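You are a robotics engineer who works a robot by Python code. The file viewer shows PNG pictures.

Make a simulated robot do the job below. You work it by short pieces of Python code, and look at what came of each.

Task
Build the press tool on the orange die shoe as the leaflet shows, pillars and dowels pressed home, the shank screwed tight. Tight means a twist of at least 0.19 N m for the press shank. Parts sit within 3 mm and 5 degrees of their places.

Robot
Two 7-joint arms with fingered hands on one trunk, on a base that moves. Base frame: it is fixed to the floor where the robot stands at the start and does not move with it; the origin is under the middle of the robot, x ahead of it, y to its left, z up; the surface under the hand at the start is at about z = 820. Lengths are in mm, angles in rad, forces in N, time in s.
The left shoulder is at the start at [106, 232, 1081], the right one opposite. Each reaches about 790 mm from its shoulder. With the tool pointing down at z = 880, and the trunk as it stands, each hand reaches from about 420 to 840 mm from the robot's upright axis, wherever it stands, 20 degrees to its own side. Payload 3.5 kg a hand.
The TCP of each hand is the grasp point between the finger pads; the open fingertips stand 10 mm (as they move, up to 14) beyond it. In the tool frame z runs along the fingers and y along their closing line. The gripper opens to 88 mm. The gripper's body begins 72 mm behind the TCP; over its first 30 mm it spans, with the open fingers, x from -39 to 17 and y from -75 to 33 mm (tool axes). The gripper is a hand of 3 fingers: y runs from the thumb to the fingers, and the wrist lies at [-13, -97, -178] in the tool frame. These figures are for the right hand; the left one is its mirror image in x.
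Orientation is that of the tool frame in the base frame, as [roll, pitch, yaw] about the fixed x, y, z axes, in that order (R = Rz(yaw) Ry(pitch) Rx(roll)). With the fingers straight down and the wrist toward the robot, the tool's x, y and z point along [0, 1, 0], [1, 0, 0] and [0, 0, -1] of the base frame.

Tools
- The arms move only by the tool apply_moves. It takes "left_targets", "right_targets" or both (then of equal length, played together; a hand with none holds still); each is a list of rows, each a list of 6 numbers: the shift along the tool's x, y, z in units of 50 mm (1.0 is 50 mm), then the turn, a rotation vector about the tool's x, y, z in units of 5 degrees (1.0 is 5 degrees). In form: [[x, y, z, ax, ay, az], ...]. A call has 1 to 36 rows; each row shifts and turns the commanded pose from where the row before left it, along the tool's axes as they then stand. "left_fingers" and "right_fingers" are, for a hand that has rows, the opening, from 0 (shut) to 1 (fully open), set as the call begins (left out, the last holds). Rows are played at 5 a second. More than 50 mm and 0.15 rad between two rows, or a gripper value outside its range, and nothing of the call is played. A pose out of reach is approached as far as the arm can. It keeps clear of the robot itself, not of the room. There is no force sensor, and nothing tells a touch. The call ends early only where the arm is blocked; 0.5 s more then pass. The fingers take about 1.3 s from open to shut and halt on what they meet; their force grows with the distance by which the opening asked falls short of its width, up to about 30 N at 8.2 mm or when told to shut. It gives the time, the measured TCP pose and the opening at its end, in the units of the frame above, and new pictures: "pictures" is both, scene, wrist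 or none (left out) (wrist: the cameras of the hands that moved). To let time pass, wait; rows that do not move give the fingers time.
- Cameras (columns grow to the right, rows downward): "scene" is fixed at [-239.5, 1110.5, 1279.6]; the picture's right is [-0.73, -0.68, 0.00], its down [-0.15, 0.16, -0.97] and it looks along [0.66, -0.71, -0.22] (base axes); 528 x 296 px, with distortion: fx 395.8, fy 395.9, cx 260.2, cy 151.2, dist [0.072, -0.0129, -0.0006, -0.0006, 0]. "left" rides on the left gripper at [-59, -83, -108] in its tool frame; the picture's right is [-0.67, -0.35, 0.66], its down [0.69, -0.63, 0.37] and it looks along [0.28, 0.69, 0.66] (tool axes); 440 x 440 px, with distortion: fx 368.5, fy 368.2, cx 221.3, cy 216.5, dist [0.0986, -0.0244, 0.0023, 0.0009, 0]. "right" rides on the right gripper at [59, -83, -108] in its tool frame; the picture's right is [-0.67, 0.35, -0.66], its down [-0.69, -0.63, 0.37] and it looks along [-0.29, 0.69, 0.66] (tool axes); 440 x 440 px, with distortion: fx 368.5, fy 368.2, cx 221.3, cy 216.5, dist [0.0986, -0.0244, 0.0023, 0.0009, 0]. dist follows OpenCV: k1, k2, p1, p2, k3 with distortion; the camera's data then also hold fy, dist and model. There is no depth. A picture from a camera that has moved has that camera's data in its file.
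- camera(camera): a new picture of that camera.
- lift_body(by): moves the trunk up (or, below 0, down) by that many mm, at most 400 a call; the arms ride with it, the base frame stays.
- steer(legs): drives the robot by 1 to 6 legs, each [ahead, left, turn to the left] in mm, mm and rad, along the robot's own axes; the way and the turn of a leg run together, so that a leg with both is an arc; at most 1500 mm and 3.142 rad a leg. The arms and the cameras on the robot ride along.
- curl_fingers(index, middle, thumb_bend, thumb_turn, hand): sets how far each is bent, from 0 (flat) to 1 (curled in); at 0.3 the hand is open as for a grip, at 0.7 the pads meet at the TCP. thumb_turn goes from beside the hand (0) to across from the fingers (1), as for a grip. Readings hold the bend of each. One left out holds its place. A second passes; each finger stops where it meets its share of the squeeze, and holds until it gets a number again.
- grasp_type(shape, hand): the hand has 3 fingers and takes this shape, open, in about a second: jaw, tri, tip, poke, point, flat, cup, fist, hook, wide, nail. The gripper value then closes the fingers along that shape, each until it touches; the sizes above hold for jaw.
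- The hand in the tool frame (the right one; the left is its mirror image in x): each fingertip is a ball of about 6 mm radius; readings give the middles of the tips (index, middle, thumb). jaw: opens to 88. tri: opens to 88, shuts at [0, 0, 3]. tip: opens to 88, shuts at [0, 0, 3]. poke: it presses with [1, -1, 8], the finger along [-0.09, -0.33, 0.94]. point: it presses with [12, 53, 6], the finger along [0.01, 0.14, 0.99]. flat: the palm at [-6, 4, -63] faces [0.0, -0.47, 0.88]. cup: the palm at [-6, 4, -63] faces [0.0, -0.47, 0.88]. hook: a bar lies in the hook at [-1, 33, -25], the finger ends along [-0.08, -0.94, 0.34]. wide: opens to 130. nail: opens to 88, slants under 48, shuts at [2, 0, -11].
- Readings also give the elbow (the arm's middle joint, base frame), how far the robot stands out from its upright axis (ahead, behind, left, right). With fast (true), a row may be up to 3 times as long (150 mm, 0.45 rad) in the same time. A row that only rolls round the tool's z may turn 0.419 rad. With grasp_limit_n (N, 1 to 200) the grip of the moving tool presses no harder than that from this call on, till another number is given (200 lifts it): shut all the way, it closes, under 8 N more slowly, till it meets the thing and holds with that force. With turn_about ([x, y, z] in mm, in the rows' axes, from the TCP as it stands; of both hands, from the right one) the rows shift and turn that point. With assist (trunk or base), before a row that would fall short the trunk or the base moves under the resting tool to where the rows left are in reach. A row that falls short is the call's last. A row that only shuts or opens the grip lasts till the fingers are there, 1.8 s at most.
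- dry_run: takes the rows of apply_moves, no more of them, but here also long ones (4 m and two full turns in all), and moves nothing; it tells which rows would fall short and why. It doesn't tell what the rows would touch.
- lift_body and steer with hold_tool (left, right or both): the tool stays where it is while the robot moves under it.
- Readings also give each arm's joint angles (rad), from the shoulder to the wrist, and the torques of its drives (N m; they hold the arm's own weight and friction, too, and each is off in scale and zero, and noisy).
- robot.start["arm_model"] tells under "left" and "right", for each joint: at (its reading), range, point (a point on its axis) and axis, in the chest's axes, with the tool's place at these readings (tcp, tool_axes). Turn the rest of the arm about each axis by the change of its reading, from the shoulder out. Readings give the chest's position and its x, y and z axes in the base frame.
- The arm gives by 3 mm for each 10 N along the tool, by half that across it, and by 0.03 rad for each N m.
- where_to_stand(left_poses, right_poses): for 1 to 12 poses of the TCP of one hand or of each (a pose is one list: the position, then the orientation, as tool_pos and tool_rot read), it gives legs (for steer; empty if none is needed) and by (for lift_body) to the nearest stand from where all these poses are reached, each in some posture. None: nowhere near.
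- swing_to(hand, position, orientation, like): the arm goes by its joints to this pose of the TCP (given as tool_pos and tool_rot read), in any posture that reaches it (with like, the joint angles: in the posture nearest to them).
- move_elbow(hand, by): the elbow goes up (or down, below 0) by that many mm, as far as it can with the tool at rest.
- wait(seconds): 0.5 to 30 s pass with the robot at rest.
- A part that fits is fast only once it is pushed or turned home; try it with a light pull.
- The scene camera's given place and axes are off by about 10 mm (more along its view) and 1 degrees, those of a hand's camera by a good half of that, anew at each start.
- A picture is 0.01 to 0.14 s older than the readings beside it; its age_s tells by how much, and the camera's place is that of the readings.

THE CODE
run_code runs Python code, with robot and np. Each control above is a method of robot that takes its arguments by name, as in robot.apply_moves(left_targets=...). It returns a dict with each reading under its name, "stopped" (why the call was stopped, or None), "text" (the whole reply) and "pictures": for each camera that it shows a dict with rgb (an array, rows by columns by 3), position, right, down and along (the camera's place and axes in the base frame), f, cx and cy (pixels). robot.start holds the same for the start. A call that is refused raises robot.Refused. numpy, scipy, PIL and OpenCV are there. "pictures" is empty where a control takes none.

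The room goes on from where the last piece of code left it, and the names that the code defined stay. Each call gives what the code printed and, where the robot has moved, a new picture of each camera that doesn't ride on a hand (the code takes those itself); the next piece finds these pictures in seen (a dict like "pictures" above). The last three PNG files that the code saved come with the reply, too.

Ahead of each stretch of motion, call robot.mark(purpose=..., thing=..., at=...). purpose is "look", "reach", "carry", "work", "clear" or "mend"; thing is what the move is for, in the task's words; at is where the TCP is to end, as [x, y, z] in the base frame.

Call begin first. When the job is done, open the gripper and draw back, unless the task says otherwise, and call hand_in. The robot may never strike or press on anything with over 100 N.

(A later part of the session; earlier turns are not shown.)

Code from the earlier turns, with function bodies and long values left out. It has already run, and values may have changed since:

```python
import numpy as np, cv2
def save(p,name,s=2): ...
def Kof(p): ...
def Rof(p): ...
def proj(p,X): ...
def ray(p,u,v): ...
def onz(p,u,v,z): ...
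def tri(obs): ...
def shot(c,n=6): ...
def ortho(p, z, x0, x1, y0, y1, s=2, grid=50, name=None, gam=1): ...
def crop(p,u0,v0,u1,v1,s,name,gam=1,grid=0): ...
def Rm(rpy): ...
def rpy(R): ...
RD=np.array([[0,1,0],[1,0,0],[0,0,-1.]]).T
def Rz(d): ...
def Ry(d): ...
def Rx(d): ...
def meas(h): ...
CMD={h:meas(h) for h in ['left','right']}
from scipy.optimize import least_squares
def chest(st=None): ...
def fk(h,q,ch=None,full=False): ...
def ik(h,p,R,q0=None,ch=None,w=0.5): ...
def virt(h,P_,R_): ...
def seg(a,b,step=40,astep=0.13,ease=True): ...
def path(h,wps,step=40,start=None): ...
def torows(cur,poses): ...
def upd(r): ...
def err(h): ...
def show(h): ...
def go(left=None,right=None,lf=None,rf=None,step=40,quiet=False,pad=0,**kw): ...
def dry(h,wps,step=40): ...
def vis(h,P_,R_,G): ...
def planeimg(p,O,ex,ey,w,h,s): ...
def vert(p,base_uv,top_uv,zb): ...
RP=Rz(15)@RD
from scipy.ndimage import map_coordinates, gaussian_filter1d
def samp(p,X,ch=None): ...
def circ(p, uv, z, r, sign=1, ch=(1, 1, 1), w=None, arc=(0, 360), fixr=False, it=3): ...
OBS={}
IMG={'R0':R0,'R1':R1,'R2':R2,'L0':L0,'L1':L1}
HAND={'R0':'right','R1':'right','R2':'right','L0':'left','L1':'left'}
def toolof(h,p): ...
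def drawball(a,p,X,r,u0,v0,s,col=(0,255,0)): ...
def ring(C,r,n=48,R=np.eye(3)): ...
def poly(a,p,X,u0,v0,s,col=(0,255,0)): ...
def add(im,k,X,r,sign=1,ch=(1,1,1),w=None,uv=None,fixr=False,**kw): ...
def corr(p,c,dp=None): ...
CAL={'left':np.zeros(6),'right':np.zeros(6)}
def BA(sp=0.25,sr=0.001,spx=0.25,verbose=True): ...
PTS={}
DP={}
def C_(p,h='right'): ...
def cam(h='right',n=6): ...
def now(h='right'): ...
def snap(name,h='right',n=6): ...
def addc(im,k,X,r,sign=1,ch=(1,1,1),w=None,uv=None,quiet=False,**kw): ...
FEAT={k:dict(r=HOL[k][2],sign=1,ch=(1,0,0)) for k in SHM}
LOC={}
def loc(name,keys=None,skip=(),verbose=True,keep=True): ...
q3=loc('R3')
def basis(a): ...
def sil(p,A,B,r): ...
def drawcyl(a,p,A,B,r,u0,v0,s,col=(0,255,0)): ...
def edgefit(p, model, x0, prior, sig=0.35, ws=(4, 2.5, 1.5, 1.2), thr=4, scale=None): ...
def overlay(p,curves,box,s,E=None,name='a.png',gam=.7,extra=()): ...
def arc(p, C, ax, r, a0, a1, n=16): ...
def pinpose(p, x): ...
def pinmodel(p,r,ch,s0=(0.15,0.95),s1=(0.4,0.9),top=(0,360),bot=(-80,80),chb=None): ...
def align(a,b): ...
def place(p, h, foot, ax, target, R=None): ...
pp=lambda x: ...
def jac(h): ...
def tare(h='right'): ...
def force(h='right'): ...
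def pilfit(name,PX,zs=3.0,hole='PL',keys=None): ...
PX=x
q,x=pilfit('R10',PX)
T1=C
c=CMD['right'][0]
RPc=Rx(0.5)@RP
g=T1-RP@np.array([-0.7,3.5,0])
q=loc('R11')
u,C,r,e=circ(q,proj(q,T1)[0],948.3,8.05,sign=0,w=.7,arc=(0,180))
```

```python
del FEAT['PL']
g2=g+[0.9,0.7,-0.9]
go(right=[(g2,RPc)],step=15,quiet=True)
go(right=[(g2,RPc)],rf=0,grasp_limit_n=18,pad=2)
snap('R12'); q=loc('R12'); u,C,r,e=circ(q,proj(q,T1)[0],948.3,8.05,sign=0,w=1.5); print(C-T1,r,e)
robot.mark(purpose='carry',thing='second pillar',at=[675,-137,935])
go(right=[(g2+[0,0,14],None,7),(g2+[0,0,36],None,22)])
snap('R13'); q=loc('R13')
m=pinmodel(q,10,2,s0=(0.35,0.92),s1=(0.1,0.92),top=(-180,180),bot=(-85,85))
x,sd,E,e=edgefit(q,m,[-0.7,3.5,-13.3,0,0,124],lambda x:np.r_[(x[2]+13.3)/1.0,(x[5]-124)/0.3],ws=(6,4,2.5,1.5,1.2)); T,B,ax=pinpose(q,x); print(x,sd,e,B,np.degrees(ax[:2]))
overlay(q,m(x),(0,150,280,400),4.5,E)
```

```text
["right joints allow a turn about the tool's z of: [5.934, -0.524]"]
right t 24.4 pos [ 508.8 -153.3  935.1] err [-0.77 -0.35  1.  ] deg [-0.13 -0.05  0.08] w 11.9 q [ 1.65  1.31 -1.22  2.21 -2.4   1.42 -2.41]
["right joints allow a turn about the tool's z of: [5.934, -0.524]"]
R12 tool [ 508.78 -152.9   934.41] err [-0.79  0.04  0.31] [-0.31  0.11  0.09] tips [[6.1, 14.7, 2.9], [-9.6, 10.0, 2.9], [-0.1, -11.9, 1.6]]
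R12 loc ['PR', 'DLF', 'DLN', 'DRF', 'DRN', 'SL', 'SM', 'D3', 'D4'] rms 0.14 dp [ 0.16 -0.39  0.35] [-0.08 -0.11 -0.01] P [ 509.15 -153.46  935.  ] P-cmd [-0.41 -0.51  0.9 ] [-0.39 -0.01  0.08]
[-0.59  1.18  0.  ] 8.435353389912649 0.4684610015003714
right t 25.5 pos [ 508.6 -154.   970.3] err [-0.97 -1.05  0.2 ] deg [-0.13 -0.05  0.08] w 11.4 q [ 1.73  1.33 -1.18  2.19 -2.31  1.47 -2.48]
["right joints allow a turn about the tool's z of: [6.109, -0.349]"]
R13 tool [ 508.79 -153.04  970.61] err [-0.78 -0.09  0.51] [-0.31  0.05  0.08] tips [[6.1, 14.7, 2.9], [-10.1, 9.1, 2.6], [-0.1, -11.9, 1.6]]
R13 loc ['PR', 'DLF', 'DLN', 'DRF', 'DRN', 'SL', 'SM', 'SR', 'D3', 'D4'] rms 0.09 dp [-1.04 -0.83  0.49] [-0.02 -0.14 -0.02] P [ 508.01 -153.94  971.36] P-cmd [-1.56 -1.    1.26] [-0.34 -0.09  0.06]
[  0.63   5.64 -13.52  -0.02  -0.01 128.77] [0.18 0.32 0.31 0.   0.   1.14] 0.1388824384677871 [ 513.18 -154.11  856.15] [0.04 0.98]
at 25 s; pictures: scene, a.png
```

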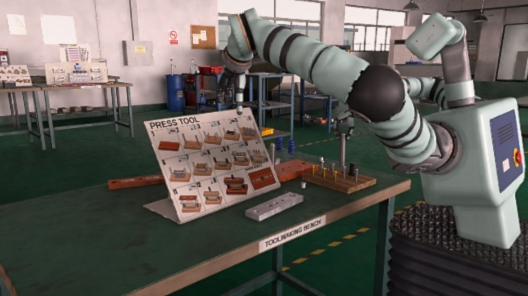

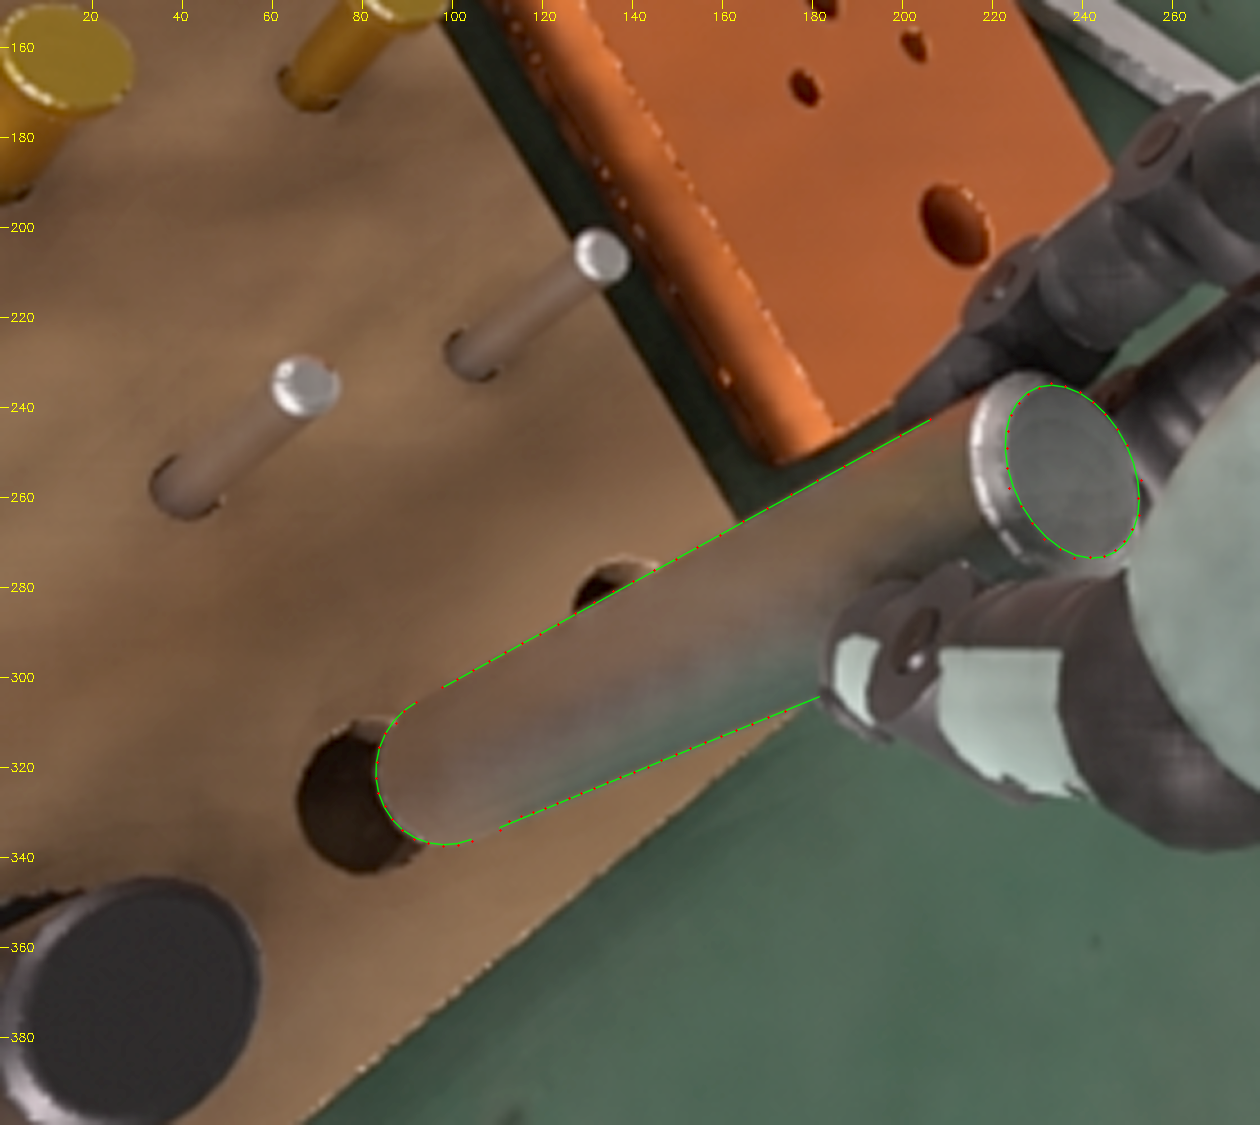

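```python
def edgefit(p,model,x0,prior,sig=0.35,ws=(4,2.5,1.5,1.2),thr=4):
    im=p['rgb'].astype(float); x=np.array(x0,float)
    for w in ws:
        cur=[proj(p,c) for c in model(x)]; U=np.vstack(cur); T=np.vstack([np.gradient(c,axis=0) for c in cur]); T/=np.linalg.norm(T,axis=1)[:,None]+1e-9; N=T[:,::-1]*[1,-1]
        ss=np.arange(-w-1,w+1.01,0.25); I=0
        for o in(-0.7,0,0.7):
            Q=U[:,None]+N[:,None]*ss[None,:,None]+o*T[:,None]
            I=I+np.stack([map_coordinates(im[...,c],[Q[...,1],Q[...,0]],order=3,mode='nearest') for c in range(3)],2)/3
        g=np.linalg.norm(np.gradient(gaussian_filter1d(I,1.2,axis=1,mode='nearest'),axis=1),axis=2)*4
        gw=g*np.exp(-0.5*(ss/(w*1.2))**2); j=gw[:,4:-4].argmax(1)+4; ii=np.arange(len(U))
        a,b,c=g[ii,j-1],g[ii,j],g[ii,j+1]; dn=a-2*b+c
        off=ss[j]+0.25*np.clip(0.5*(a-c)/np.where(abs(dn)>1e-9,dn,1),-2,2)
        ok=(b>thr)&(j>4)&(j<len(ss)-5)&(U>1).all(1)&(U<438).all(1); E=U+N*off[:,None]
        raw=lambda y:((proj(p,np.vstack(model(y)))-E)*N).sum(1)[ok]
        cs=max(1.5,w*0.9)
        def f(y):
            r=raw(y)/sig; return np.r_[np.sign(r)*cs*np.sqrt(np.log1p((r/cs)**2)),prior(y)]
        s=least_squares(f,x,x_scale='jac'); x=s.x
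    sd=np.sqrt(np.diag(np.linalg.pinv(s.jac.T@s.jac)))
    return x,sd,E[ok],np.median(abs(raw(x)))
def pilfit(name,PX,zs=1.0,hole='PR',keys=None,bot=None,s=0.75,new=True):
    if new: snap(name)
    q=loc(name,keys)
    m=pinmodel(q,10,2,s0=(0.35,s),s1=(0.1,s),top=(-180,180),bot=bot)
    x,sd,E,e=edgefit(q,m,PX,lambda x:np.r_[(x[2]-PX[2])/zs,(x[5]-128)/0.3]); T,B,ax=pinpose(q,x); print('x',x,'e',round(e,2),'T',T,'B-hole',B-PTS[hole],np.degrees(ax[:2]))
    overlay(q,m(x),(0,150,280,400),4,E,extra=[ring(PTS[hole],10)]); return q,x
q,x=pilfit('R13',x,bot=(-85,85),s=.92,new=False)
T,B,ax=pinpose(q,x); PX=x
P_,R_=place(q,'right',B,ax,PTS['PR']+[0,0,6])
go(right=[(CMD['right'][0]+[20,0,8],None,20),(P_+[-14,-1,14],R_,42),(P_,R_,10)])
q,x=pilfit('R14',PX,keys=['DLF','DLN','DRF','DRN','SL','SM','SR'],bot=(-85,85),s=.92)
```

```text
R13 loc ['PR', 'DLF', 'DLN', 'DRF', 'DRN', 'SL', 'SM', 'SR', 'D3', 'D4'] rms 0.09 dp [-1.04 -0.83  0.49] [-0.02 -0.14 -0.02] P [ 508.01 -153.94  971.36] P-cmd [-1.56 -1.    1.26] [-0.34 -0.09  0.06]
x [  0.58   5.76 -13.42  -0.02  -0.01 128.08] e 0.14 T [ 513.4  -151.93  984.8 ] B-hole [-165.38  -17.54   12.09] [0.22 0.94]
right t 27.9 pos [ 673.5 -137.3  964.4] err [-1.02 -0.03  0.4 ] deg [-0.32  0.01  0.3 ] w 11.4 q [ 1.76  0.97 -1.24  1.43 -2.19  1.3  -2.83]
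["right joints allow a turn about the tool's z of: [1.745, -0.175]"]
R14 tool [ 674.5  -136.37  963.93] err [-0.01  0.9  -0.06] [-0.42  0.07  0.19] tips [[2.4, 14.0, 2.8], [-9.9, 6.7, 1.6], [2.4, -12.3, 1.6]]
R14 loc ['DLF', 'DRF', 'DRN', 'SM', 'SR'] rms 0.1 dp [-0.72 -0.34  1.91] [ 0.05 -0.04 -0.03] P [ 673.85 -136.65  965.89] P-cmd [-0.66  0.62  1.9 ] [-0.37  0.03  0.16]
x [  1.48   4.75 -13.71  -0.01   0.01 128.07] e 0.18 T [ 678.01 -134.24  979.66] B-hole [1.65 3.24 6.96] [-0.87 -0.44]
at 28 s; pictures: scene, a.png
```

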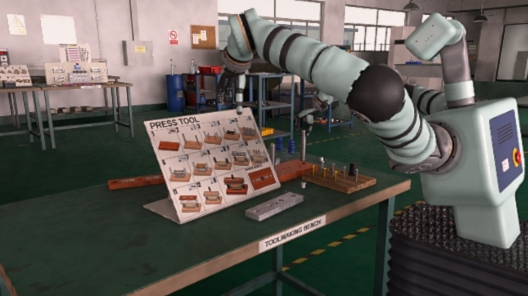

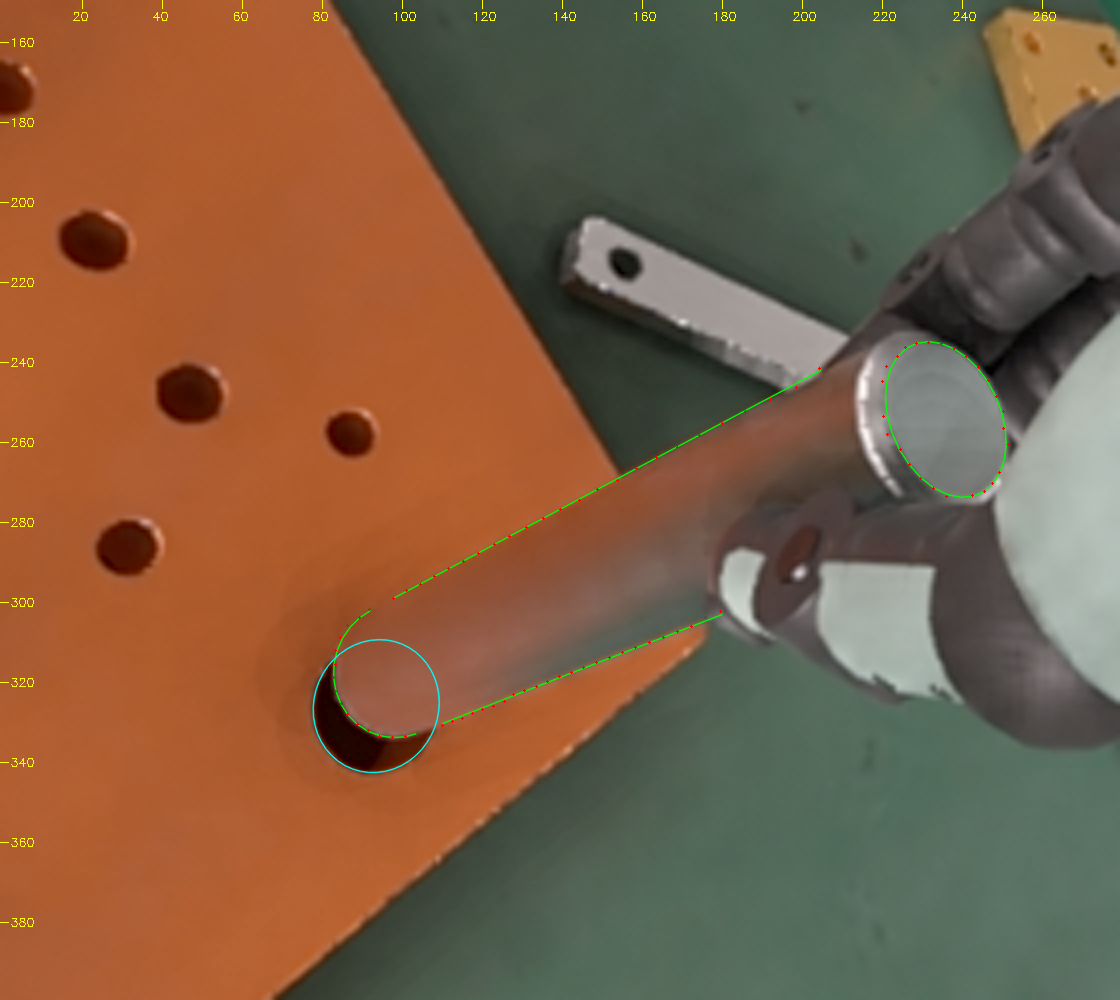

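```python
T,B,ax=pinpose(q,x); PX=x
P_,R_=place(q,'right',B,ax,PTS['PR']+[0,0,1.5])
go(right=[(P_,R_)],step=4)
KS=['DLF','DLN','DRF','DRN','SL','SM','SR']
q,x=pilfit('R15',PX,keys=KS,bot=(-85,85),s=.92); T,B,ax=pinpose(q,x); PX=x; tare()
if np.linalg.norm((B-PTS['PR'])[:2])<1.3:
    robot.mark(purpose='work',thing='second pillar: press into the die shoe',at=[675,-139,935])
    P_,R_=place(q,'right',B,ax,PTS['PR']+[0,0,0.5])
    go(right=[(P_,R_),(P_-[0,0,12],R_,4)]); force()
    q,x=pilfit('R16',PX,keys=KS)
```

```text
right t 28.6 pos [ 674.8 -140.3  959.5] err [ 0.23 -0.65  0.87] deg [-0.12  0.27  0.16] w 11.5 q [ 1.75  0.96 -1.24  1.41 -2.18  1.31 -2.85]
["right joints allow a turn about the tool's z of: [1.745, -0.175]"]
R15 tool [ 674.92 -139.71  958.85] err [ 0.35 -0.06  0.22] [-0.21  0.3   0.2 ] tips [[4.8, 13.5, 2.7], [-9.2, 8.5, 3.1], [2.2, -11.4, 2.2]]
R15 loc ['DLF', 'DRF', 'DRN', 'SM', 'SR'] rms 0.11 dp [-0.81 -0.39  1.53] [ 0.08 -0.02 -0.05] P [ 674.12 -140.04  960.38] P-cmd [-0.45 -0.39  1.75] [-0.14  0.28  0.15]
x [  1.18   5.72 -13.45  -0.01  -0.01 127.98] e 0.18 T [ 679.55 -137.61  973.78] B-hole [-1.41 -0.67  1.18] [ 1.2 -0.2]
at 29 s; pictures: scene, a.png
```

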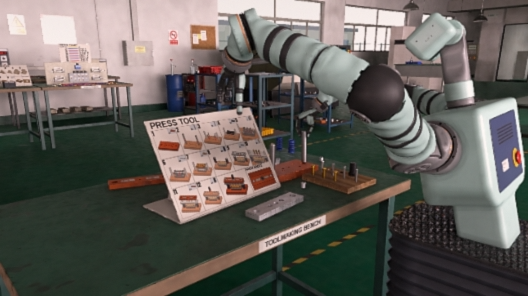

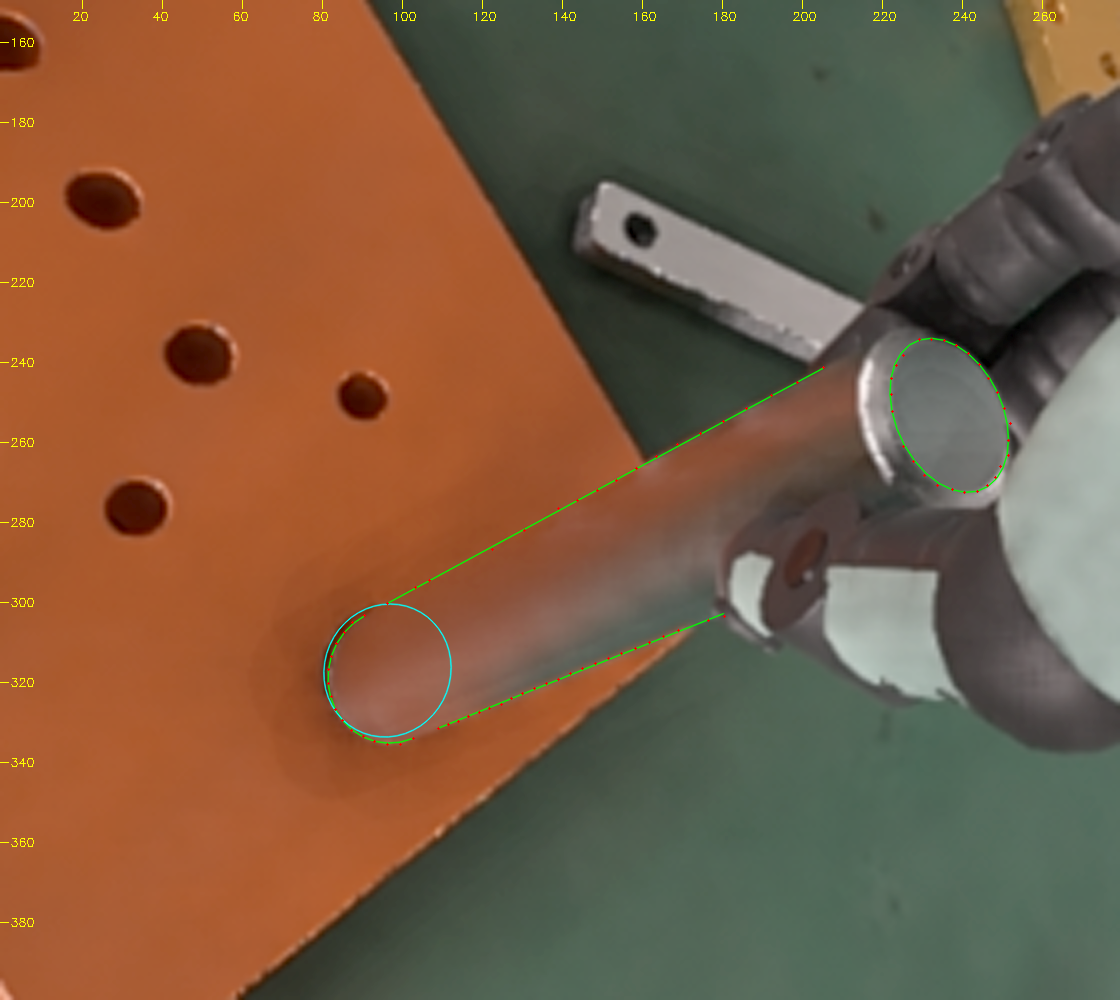

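```python
robot.mark(purpose='work',thing='second pillar: press into the die shoe',at=[675,-139,935])
P_,R_=place(q,'right',B,ax,PTS['PR']+[-0.3,0,0.5],R=Ry(-0.5))
go(right=[(P_,R_),(P_-[0,0,12],R_,4)]); force()
q,x=pilfit('R16',PX,keys=KS)
```

```text
right t 29.7 pos [ 673.9 -137.6  951.1] err [-0.8   1.38  5.17] deg [-0.12 -0.13  0.2 ] w 12.4 q [ 1.74  0.96 -1.24  1.43 -2.2   1.28 -2.82]
["right joints allow a turn about the tool's z of: [1.745, -0.175]"]
force on thing ~ [ -0.4  -0.7 -12.8] dtau [-9.35 -1.32 -4.25  0.4   0.59  1.04 -0.13]
R16 tool [ 672.72 -137.76  952.16] err [-1.98  1.22  6.23] [-0.29 -0.14  0.19] tips [[4.7, 14.1, 3.6], [-8.5, 9.6, 2.8], [-1.3, -10.8, 2.2]]
R16 loc ['DLF', 'DRF', 'DRN', 'SM', 'SR'] rms 0.11 dp [ 0.38 -0.54  1.45] [ 0.01 -0.11 -0.02] P [ 673.29 -138.33  953.8 ] P-cmd [-1.41  0.65  7.87] [-0.28 -0.25  0.17]
x [  0.25   6.37 -14.37  -0.01  -0.03 128.  ] e 0.13 T [ 679.35 -136.61  968.2 ] B-hole [-2.59 -0.86 -4.39] [1.63 0.34]
at 30 s; pictures: scene, a.png
```

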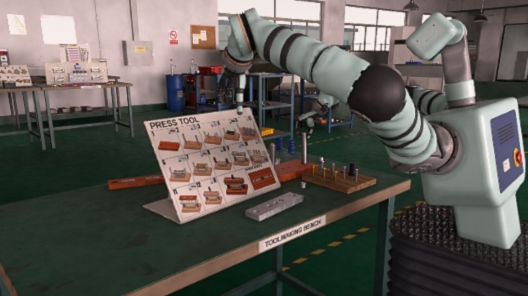

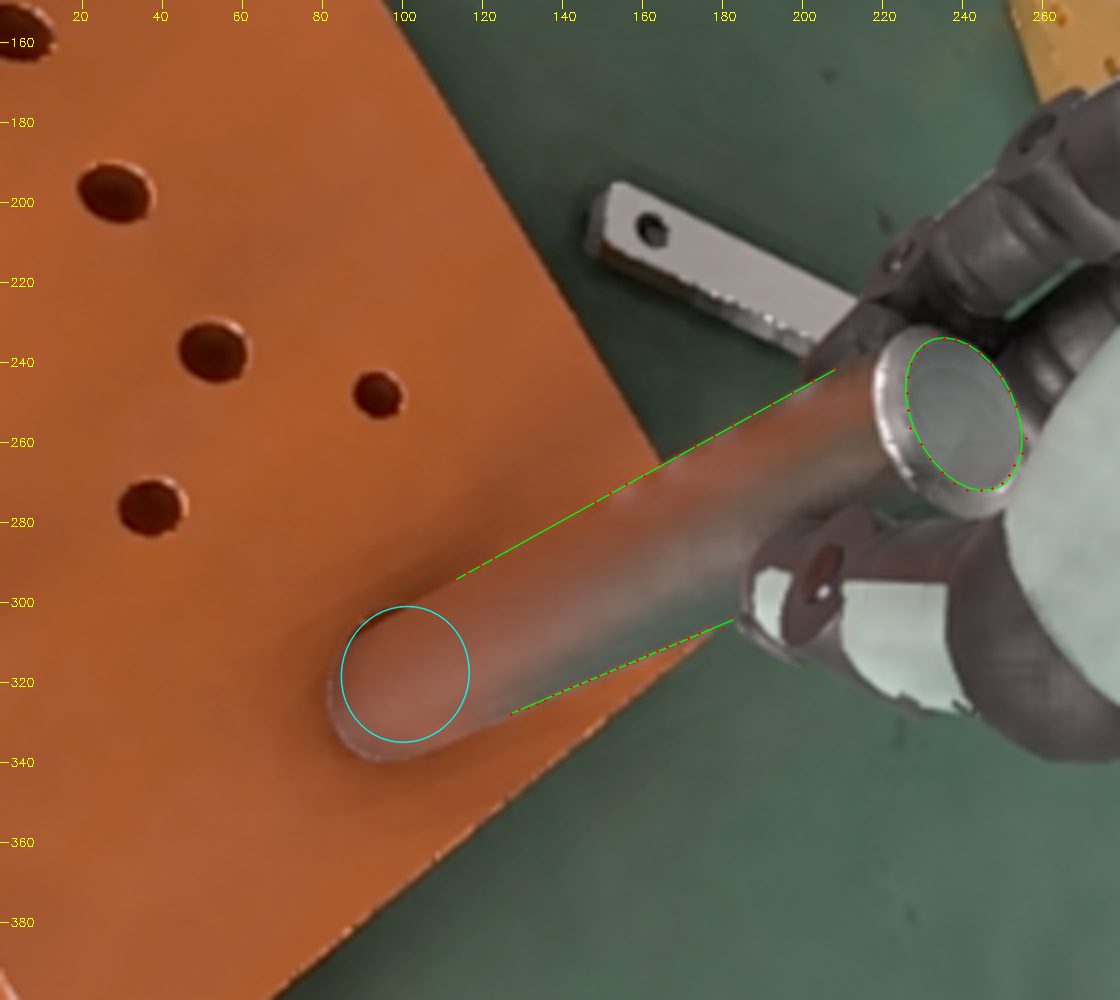

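```python
def pilfit(name,PX,zs=1.0,hole='PR',keys=None,bot=None,s=0.75,new=True):
    if new: snap(name)
    q=loc(name,keys)
    m=pinmodel(q,10,2,s0=(0.35,s),s1=(0.1,s),top=(-180,180),bot=bot)
    x,sd,E,e=edgefit(q,m,PX,lambda x:np.r_[(x[2]-PX[2])/zs,(x[5]-124)/0.1]); T,B,ax=pinpose(q,x); print('x',x,'e',round(e,2),'T',T,'B-hole',B-PTS[hole],np.degrees(ax[:2]))
    overlay(q,m(x),(0,150,280,400),4,E,extra=[ring(PTS[hole],10)]); return q,x
x[5]=124
q,x=pilfit('R16',x,keys=KS,bot=(-85,85),s=.92,new=False); T,B,ax=pinpose(q,x); PX=x
robot.mark(purpose='mend',thing='second pillar: off the rim and into its hole',at=[676,-138,955])
d=(PTS['PR']-B)*[1,1,0]; c=CMD['right'][0]
go(right=[(c+[0,0,8.5],None,5),(c+[0,0,8.5]+d*0.9,None)])
q,x=pilfit('R17',PX,keys=KS,bot=(-85,85),s=.92)
```

```text
R16 loc ['DLF', 'DRF', 'DRN', 'SM', 'SR'] rms 0.11 dp [ 0.38 -0.54  1.45] [ 0.01 -0.11 -0.02] P [ 673.29 -138.33  953.8 ] P-cmd [-1.41  0.65  7.87] [-0.28 -0.25  0.17]
x [  0.28   6.37 -14.43  -0.    -0.05 124.01] e 0.24 T [ 679.34 -136.57  968.26] B-hole [-4.16 -0.59 -0.3 ] [2.41 0.24]
right t 30.6 pos [ 678.3 -138.7  953.7] err [-0.15 -0.25 -0.73] deg [-0.21  0.22  0.2 ] w 12.3 q [ 1.75  0.95 -1.25  1.41 -2.19  1.29 -2.85]
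["right joints allow a turn about the tool's z of: [1.745, -0.175]"]
R17 tool [ 677.9  -138.8   954.51] err [-0.55 -0.35  0.09] [-0.31  0.25  0.25] tips [[6.8, 13.9, 2.6], [-8.5, 9.6, 2.8], [-1.3, -10.8, 2.2]]
R17 loc ['DLF', 'DRF', 'DRN', 'SM', 'SR'] rms 0.11 dp [-0.46  0.03  1.06] [ 0.06 -0.04 -0.06] P [ 677.48 -138.75  955.61] P-cmd [-0.96 -0.3   1.18] [-0.25  0.22  0.19]
x [  0.55   6.08 -13.66  -0.    -0.04 124.02] e 0.22 T [ 683.29 -136.81  969.26] B-hole [-0.56 -0.19  0.72] [ 2.57 -0.06]
at 31 s; pictures: scene, a.png
```

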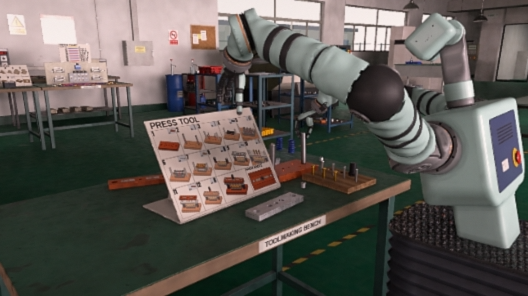

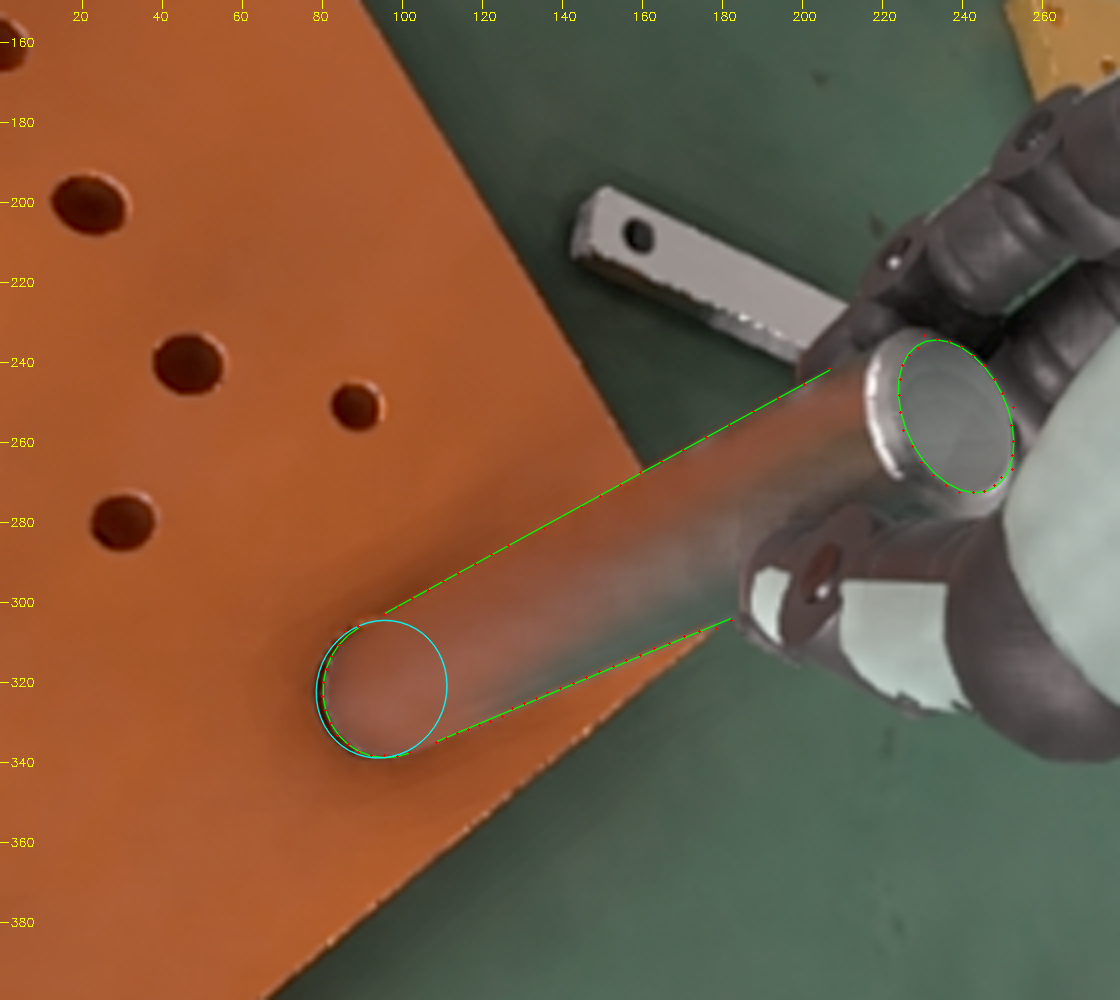

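```python
T,B,ax=pinpose(q,x); PX=x; tare()
robot.mark(purpose='work',thing='second pillar: press into the die shoe',at=[673,-139,935])
P1,R1_=place(q,'right',B,ax,PTS['PR']+[0,0,-2.5],R=Ry(-0.8))
P_,R_=place(q,'right',B,ax,PTS['PR']+[0,0,-4])
go(right=[(P1,R1_),(P_,R_),(P_-[0,0,12],R_,4)]); force()
q,x=pilfit('R18',PX,keys=KS)
```

```text
right t 32.0 pos [ 673.3 -139.9  937.9] err [-0.82 -1.75  0.27] deg [-0.14  0.11  0.06] w 12.4 q [ 1.7   0.98 -1.23  1.49 -2.27  1.24 -2.76]
["right joints allow a turn about the tool's z of: [1.92, -0.175]"]
force on thing ~ [ 0.8  0.4 -0.7] dtau [-1.14 -0.63  0.52 -0.44  0.03 -0.01 -0.11]
R18 tool [ 673.66 -138.16  938.31] err [-0.46 -0.01  0.68] [-0.27  0.13  0.1 ] tips [[6.8, 13.9, 2.6], [-8.5, 9.6, 2.8], [0.1, -11.3, 2.2]]
R18 loc ['DLF', 'DRF', 'DRN', 'SM', 'SR'] rms 0.08 dp [-0.49 -0.47  0.67] [ 0.06 -0.02 -0.08] P [ 673.17 -138.66  939.  ] P-cmd [-0.95 -0.51  1.36] [-0.21  0.1   0.02]
x [  0.93   6.24 -13.35  -0.01  -0.03 124.  ] e 0.17 T [ 678.41 -136.32  952.6 ] B-hole [  1.9   -0.54 -16.03] [-0.83  0.33]
at 32 s; pictures: scene, a.png
```

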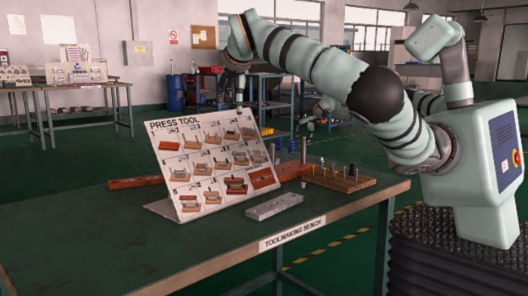

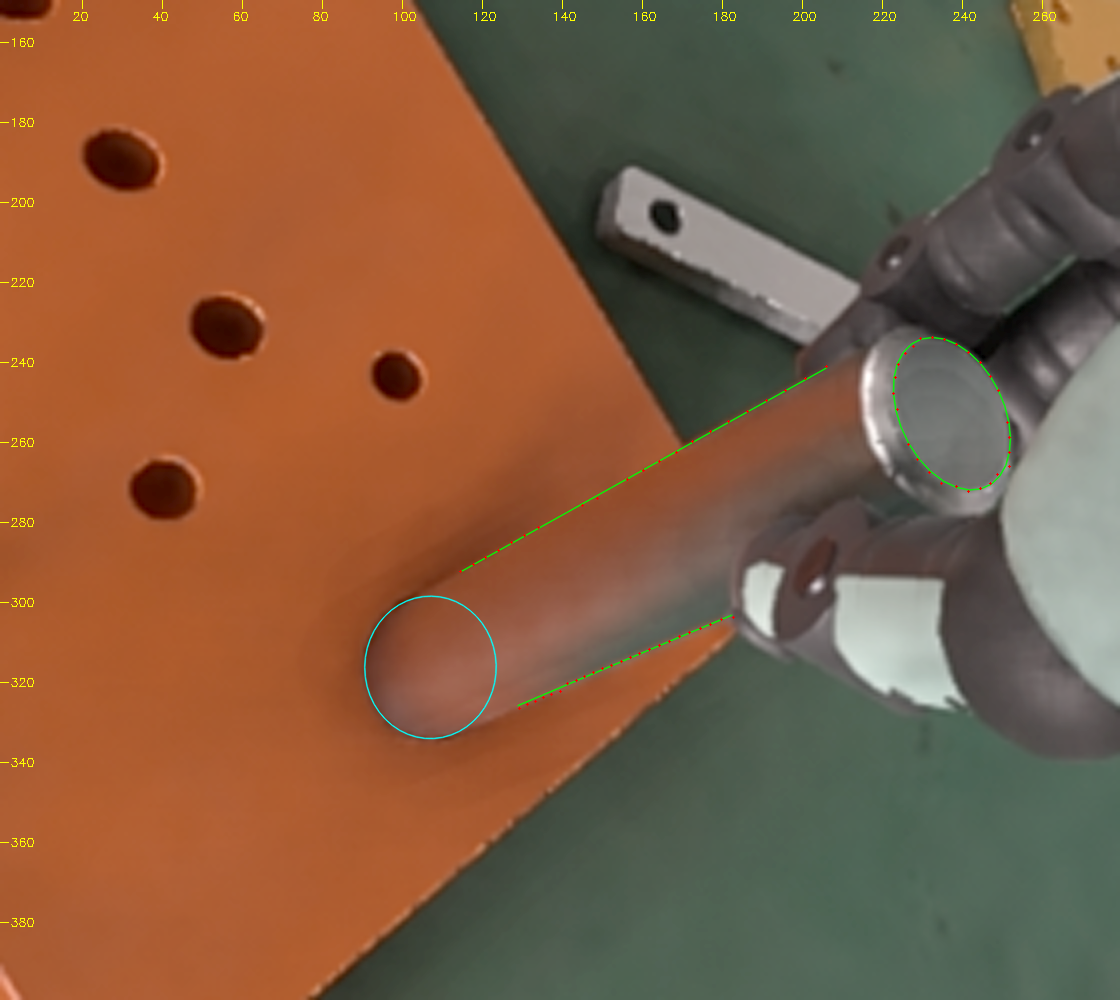

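```python
PX=x; tare(); c=CMD['right'][0]
go(right=[(c+[0.7,0.3,-13],None)],step=3.5,pad=1,rf=0,grasp_limit_n=28); force()
q,x=pilfit('R19',PX,keys=KS,zs=3); PX=x
robot.mark(purpose='work',thing='second pillar: light pull to check the fit',at=[673,-139,936])
go(right=[(c+[0.3,0,0],None)],step=6,pad=1); force()
q,x=pilfit('R20',PX,keys=KS,zs=3)
```

```text
right t 33.4 pos [ 674.4 -138.9  933. ] err [-0.42 -1.05  8.37] deg [ 0.01 -0.45  0.17] w 11.1 q [ 1.68  0.97 -1.23  1.49 -2.28  1.23 -2.75]
["right joints allow a turn about the tool's z of: [1.92, -0.175]"]
force on thing ~ [ -0.4   1.7 -18.1] dtau [-11.18  -3.84  -6.42   1.32   1.05   1.48  -0.05]
R19 tool [ 674.99 -138.8   932.83] err [ 0.18 -0.95  8.2 ] [-0.1  -0.34  0.24] tips [[4.8, 13.6, 2.7], [-10.4, 9.0, 2.4], [-0.2, -11.2, 2.3]]
R19 loc ['DLF', 'DRF', 'DRN', 'SM', 'SR'] rms 0.13 dp [-1.18 -0.1   0.78] [ 0.08 -0.01 -0.04] P [ 673.8  -138.83  933.59] P-cmd [-1.02 -0.99  8.95] [-0.03 -0.35  0.2 ]
x [  0.49   6.35 -14.73  -0.    -0.04 124.  ] e 0.21 T [ 679.09 -136.94  948.62] B-hole [  1.55  -0.23 -20.03] [-0.35 -0.1 ]
right t 34.4 pos [ 673.7 -138.1  934.5] err [-0.72  0.05 -3.13] deg [0.03 0.33 0.23] w 10.5 q [ 1.7   0.98 -1.24  1.5  -2.27  1.24 -2.75]
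["right joints allow a turn about the tool's z of: [1.92, -0.175]"]
force on thing ~ [-0.9  0.   9.9] dtau [ 6.17  1.81  3.35  0.22 -0.38 -0.77  0.23]
R20 tool [ 674.02 -137.52  933.91] err [-0.39  0.63 -3.72] [-0.3   0.31  0.09] tips [[4.8, 13.6, 2.7], [-10.4, 9.0, 2.4], [-0.2, -11.2, 2.3]]
R20 loc ['DLF', 'DRF', 'DRN', 'SM', 'SR'] rms 0.1 dp [-0.61 -1.05  1.84] [-0.02 -0.03  0.03] P [ 673.48 -138.55  935.81] P-cmd [-0.93 -0.4  -1.82] [-0.32  0.28  0.13]
x [  0.6    5.65 -13.57  -0.    -0.03 124.  ] e 0.3 T [ 678.27 -136.64  949.59] B-hole [  1.17  -0.31 -19.05] [-0.55  0.08]
at 34 s; pictures: scene, a.png
```

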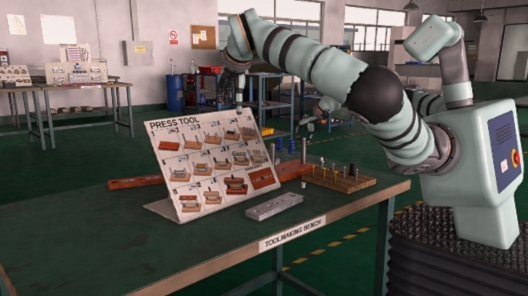

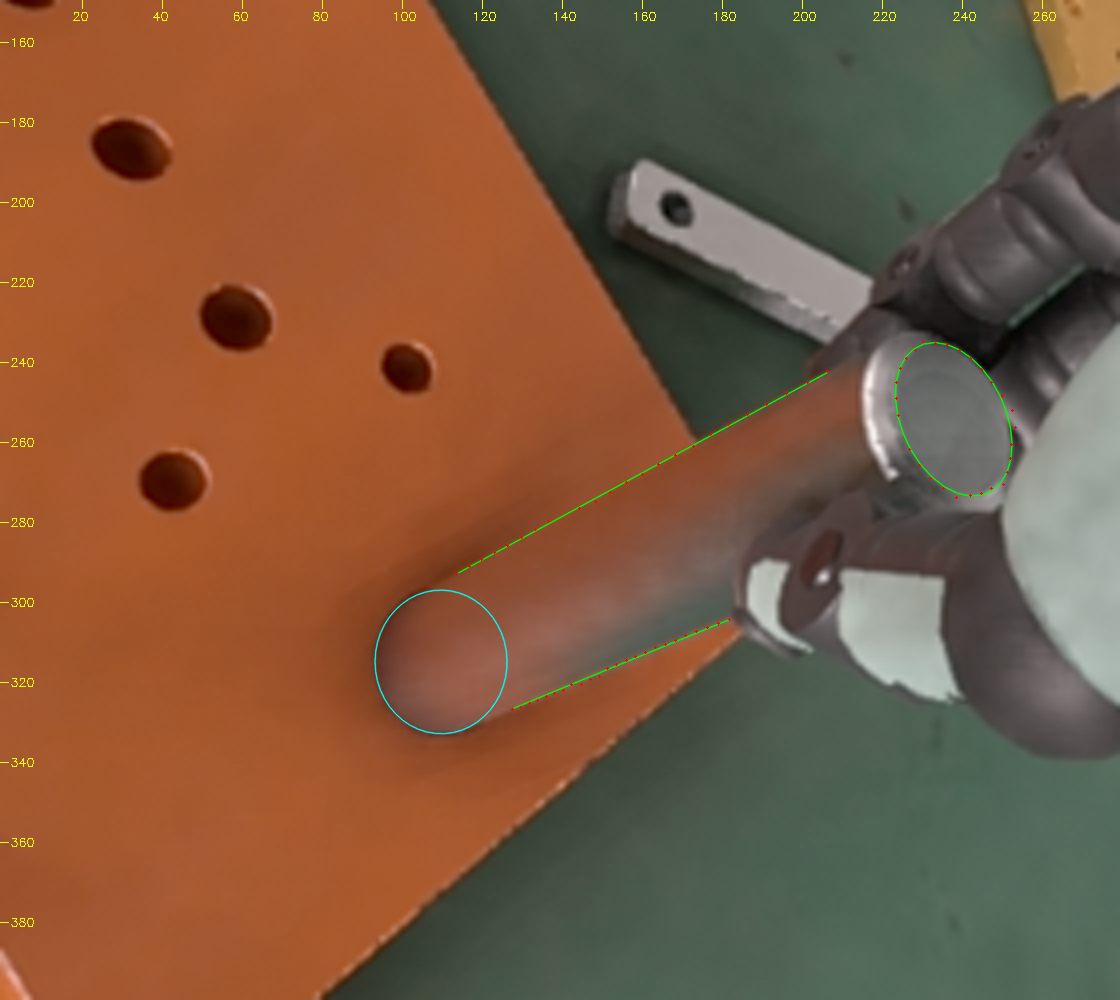

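```python
del FEAT['PR']
def RT(yaw,lean=0): return Rz(yaw)@Rx(-lean)@RD   # lean>0: top of the hand leans to the left
print(RT(0,4)[:,2])
RD1=Rx(0.3)@RT(-25,4)
g=PTS['D4']-RD1@np.array([0,3,0]); g[2]=877
print(dry('right',[([672,-138,972],None),(g+[0,0,80],RD1),(g,RD1),([701,-99,915],RD1),([701,-99,870],RD1)],step=49))
robot.mark(purpose='clear',thing='second pillar',at=[673,-138,972])
c=CMD['right'][0]
go(right=[(c-[0,0,3],None),(c-[0,0,3],None),(c-[0,0,3],None),(c+[0,0,34],None,20)],rf=0.4,quiet=True)
robot.mark(purpose='reach',thing='first dowel',at=g.tolist())
go(right=[([610,-120,965],Rz(-10)@RD,30),(g+[0,0,28],RD1,25)],rf=0.3)
snap('R21'); q=loc('R21')
overlay(q,[ring(PTS[k],4) for k in FEAT],(0,0,440,440),2.5)
```

```text
[ 0.   -0.07 -1.  ]
every row is in reach
right fingertips at the last pose, as now bent (base frame): [[715.0, -101.0, 867.0], [704.0, -112.0, 869.0], [690.0, -94.0, 868.0]]
["right joints allow a turn about the tool's z of: [1.745, -0.175]"]
right t 38.0 pos [ 562.2 -105.7  904.7] err [-1.57 -0.6  -0.3 ] deg [-0.27 -0.05  0.2 ] w 27.5 q [ 1.95  0.85 -1.58  1.84 -2.59  1.88 -1.89]
["right joints allow a turn about the tool's z of: [5.236, -1.222]"]
R21 tool [ 563.88 -105.63  905.13] err [ 0.11 -0.53  0.13] [-0.41 -0.12  0.17] tips [[5.3, 19.0, 3.3], [-8.8, 19.1, 2.1], [0.0, -20.4, 1.2]]
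R21 loc ['DRF', 'DRN', 'SL', 'SM', 'SR', 'D3', 'D4'] rms 0.23 dp [-1.07  1.36  2.  ] [0.23 0.12 0.01] P [ 562.61 -103.83  906.64] P-cmd [-1.16  1.26  1.64] [-0.18 -0.    0.18]
at 38 s; pictures: scene, a.png
```

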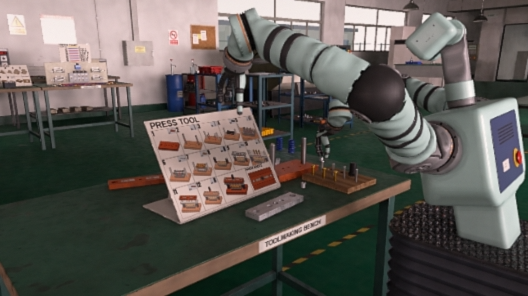

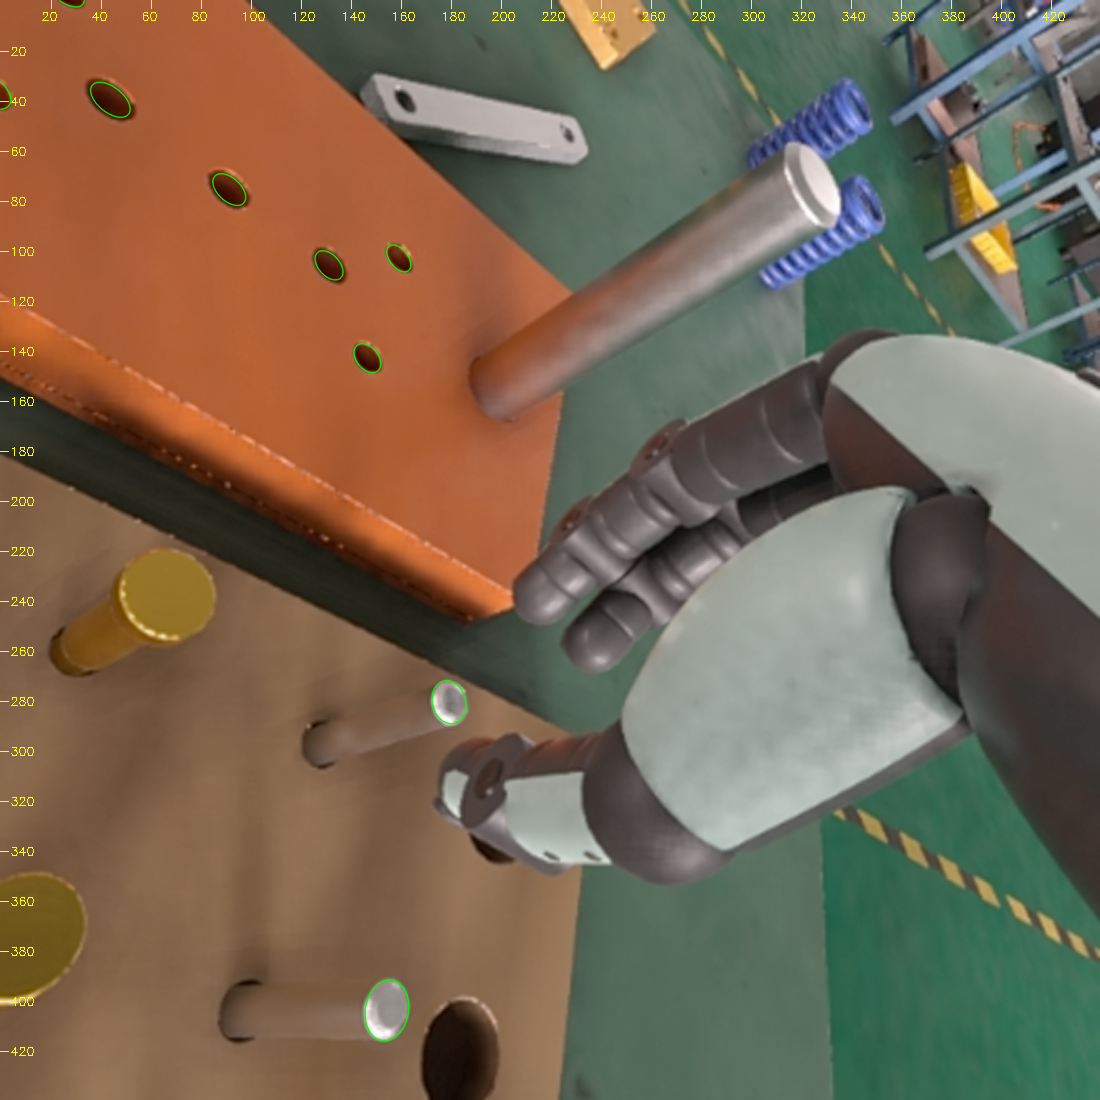

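```python
import time
def addq(im,k,X,r,sign=1,ch=(1,1,1),w=None,uv=None,tol=0.25,**kw):
    p=LOC[im] if im in LOC else corr(IMG[im],CAL[HAND[im]],DP.get(im)); uv=proj(p,X)[0] if uv is None else uv
    u,C,rr,e=circ(p,uv,X[2],r,sign=sign,ch=ch,w=w,**kw)
    if k is not None and e<tol: OBS.setdefault(im,{})[k]=u
    print(im,k,u,C,round(rr,2),round(e,2)); return C
for im,uv in [('R1',(163.3,122.6)),('R11',(92,139.5)),('R21',(66.5,238)),('R5',(15,168))]: addq(im,'P3',[0,0,873],8,sign=0,w=1.2,uv=uv)
for im,uv in [('R1',(126.5,134.7)),('R11',(18,155.5))]: addq(im,'P2',[0,0,873],8,sign=0,w=1.2,uv=uv)
for im in ['R21','R14','R16','R20','R11','R5']: addq(im,'G1',PTS['G1'],3.8)
PTS['P3']=np.array([571,-56,873.]);PTS['P2']=np.array([521,-51,873.])
t0=time.time(); sd=BA(sp=0.7,sr=0.0015,spx=0.15); print(time.time()-t0)
for k in PTS: print(k,PTS[k],sd[k])
```

```text
R1 P3 [163.58 122.92] [572.27 -54.65 873.  ] 7.84 0.12
R11 P3 [ 93.11 138.87] [572.12 -54.54 873.  ] 7.73 0.1
R21 P3 [ 67.45 236.9 ] [571.82 -55.06 873.  ] 7.6 0.06
R5 P3 [ 15.39 167.94] [572.14 -54.53 873.  ] 7.58 0.08
R1 P2 [126.75 135.17] [522.39 -49.98 873.  ] 7.74 0.13
R11 P2 [ 18.65 155.27] [522.07 -49.9  873.  ] 7.58 0.07
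R21 G1 [161.7   39.96] [783.8  -99.46 828.86] 4.16 0.1
R14 G1 [155.76 215.48] [784.01 -99.51 828.86] 4.15 0.12
R16 G1 [162.62 207.12] [784.11 -99.62 828.86] 4.2 0.06
R20 G1 [168.73 201.85] [784.23 -99.65 828.86] 4.25 0.07
R11 G1 [236.57 141.74] [784.18 -99.66 828.86] 4.1 0.13
R5 G1 [205.1  158.36] [784.01 -99.37 828.86] 3.98 0.09
cost 72.55842509351123
left [ 3.48 -2.52  3.02] [ 0.24  0.22 -0.44] sd [1.96 1.59 1.88] [0.17 0.2  0.16]
right [ 1.78  3.06 -9.11] [0.25 0.23 0.11] sd [0.63 0.65 1.38] [0.09 0.08 0.07]
R1 rms 0.1 max 0.27 Y1 [0.32 0.31 0.23] [-0.04  0.11  0.07]
R2 rms 0.09 max 0.26 B2 [ 0.05  1.49 -0.85] [-0.03 -0.01  0.01]
R0 rms 0.1 max 0.16 DRF [0.23 0.1  0.26] [ 0.01 -0.   -0.  ]
L0 rms 0.05 max 0.12 Y1 [ 0.07 -0.09 -0.09] [ 0.02  0.   -0.  ]
R3 rms 0.09 max 0.22 SL [ 0.48  0.06 -0.51] [ 0.03 -0.02 -0.03]
R4 rms 0.07 max 0.27 SL [0.39 0.05 0.42] [-0.04 -0.05 -0.03]
R5 rms 0.06 max 0.13 DRN [-0.29 -0.94  0.95] [-0.04 -0.02 -0.04]
R6 rms 0.08 max 0.13 SL [ 0.11 -0.3   0.06] [-0.02  0.01 -0.01]
R7 rms 0.06 max 0.11 SL [ 0.18 -0.39  0.11] [-0.03 -0.02  0.  ]
R8 rms 0.03 max 0.05 DLF [0.33 0.17 0.26] [ 0.   -0.02  0.03]
R9 rms 0.07 max 0.14 DLF [-0.69  0.75 -0.48] [ 0.05  0.03 -0.02]
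R10 rms 0.08 max 0.13 DLF [ 0.1  -0.77 -0.06] [-0.04  0.02 -0.01]
R11 rms 0.09 max 0.24 DLN [-0.84 -1.37 -0.82] [ 0.03 -0.04 -0.08]
R12 rms 0.1 max 0.23 DLN [ 0.49  0.07 -0.02] [-0.03 -0.03 -0.  ]
R13 rms 0.03 max 0.07 PR [-0.41 -0.26  0.27] [ 0.01 -0.04 -0.01]
R14 rms 0.03 max 0.06 DRF [-0.05  0.23  0.6 ] [ 0.02 -0.01  0.01]
R15 rms 0.04 max 0.07 DRF [-0.27  0.16  0.23] [ 0.04  0.01 -0.01]
R16 rms 0.05 max 0.11 DRF [ 1.19 -0.11  0.15] [-0.   -0.03  0.03]
R17 rms 0.04 max 0.07 DLF [ 0.13  0.58 -0.22] [ 0.02  0.   -0.01]
R18 rms 0.05 max 0.11 DRN [ 0.05  0.04 -0.51] [ 0.01  0.02 -0.04]
R19 rms 0.04 max 0.1 SR [-0.66  0.44 -0.38] [ 0.02  0.03 -0.01]
R20 rms 0.07 max 0.15 G1 [ 0.13 -0.73  0.45] [-0.01  0.04  0.08]
R21 rms 0.06 max 0.12 DRF [-1.27  0.41 -0.12] [0.09 0.04 0.04]
61.036951303482056
B1 [970.95 -27.79 835.58] [1.72 0.85 1.38]
B2 [941.08 -52.12 835.62] [1.65 0.82 1.38]
B3 [913.22  41.72 835.61] [1.61 0.84 1.38]
B4 [883.67  17.66 835.62] [1.52 0.79 1.38]
Ba [909.47  16.48 835.62] [1.59 0.82 1.38]
Bc [945.1  -26.69 835.64] [1.66 0.83 1.38]
D1 [415.25 -91.56 881.61] [1.05 0.74 1.17]
D2 [464.83 -96.3  881.61] [1.05 0.71 1.17]
D3 [ 514.7  -101.11  881.55] [1.04 0.67 1.17]
D4 [ 564.39 -105.85  881.68] [1.05 0.65 1.16]
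DLF [707.89  -8.92 844.65] [1.12 0.66 1.18]
DLN [670.02  -5.22 844.69] [1.09 0.65 1.19]
DRF [699.06 -98.44 844.69] [1.13 0.66 1.19]
DRN [661.2  -94.72 844.68] [1.1  0.65 1.18]
G1 [782.14 -99.39 828.21] [1.25 0.69 1.25]
PL [692.89  32.61 844.66] [1.12 0.67 1.19]
PR [ 676.23 -136.36  844.68] [1.13 0.67 1.19]
SL [687.33 -24.   844.67] [1.11 0.65 1.18]
SM [684.54 -51.85 844.65] [1.1  0.65 1.18]
SR [681.79 -79.64 844.66] [1.11 0.65 1.19]
T1 [ 508.84 -152.57  949.65] [1.06 0.69 1.21]
T2 [ 558.89 -157.18  949.65] [1.1  0.68 1.22]
Y1 [1001.08 -129.38  829.41] [1.91 0.88 1.47]
Y2 [ 975.95 -135.67  829.41] [1.83 0.86 1.46]
P3 [569.52 -54.16 874.45] [1.03 0.65 1.16]
P2 [519.69 -49.37 874.5 ] [1.1  0.68 1.3 ]
at 38 s; pictures: none, as the robot has not moved
```

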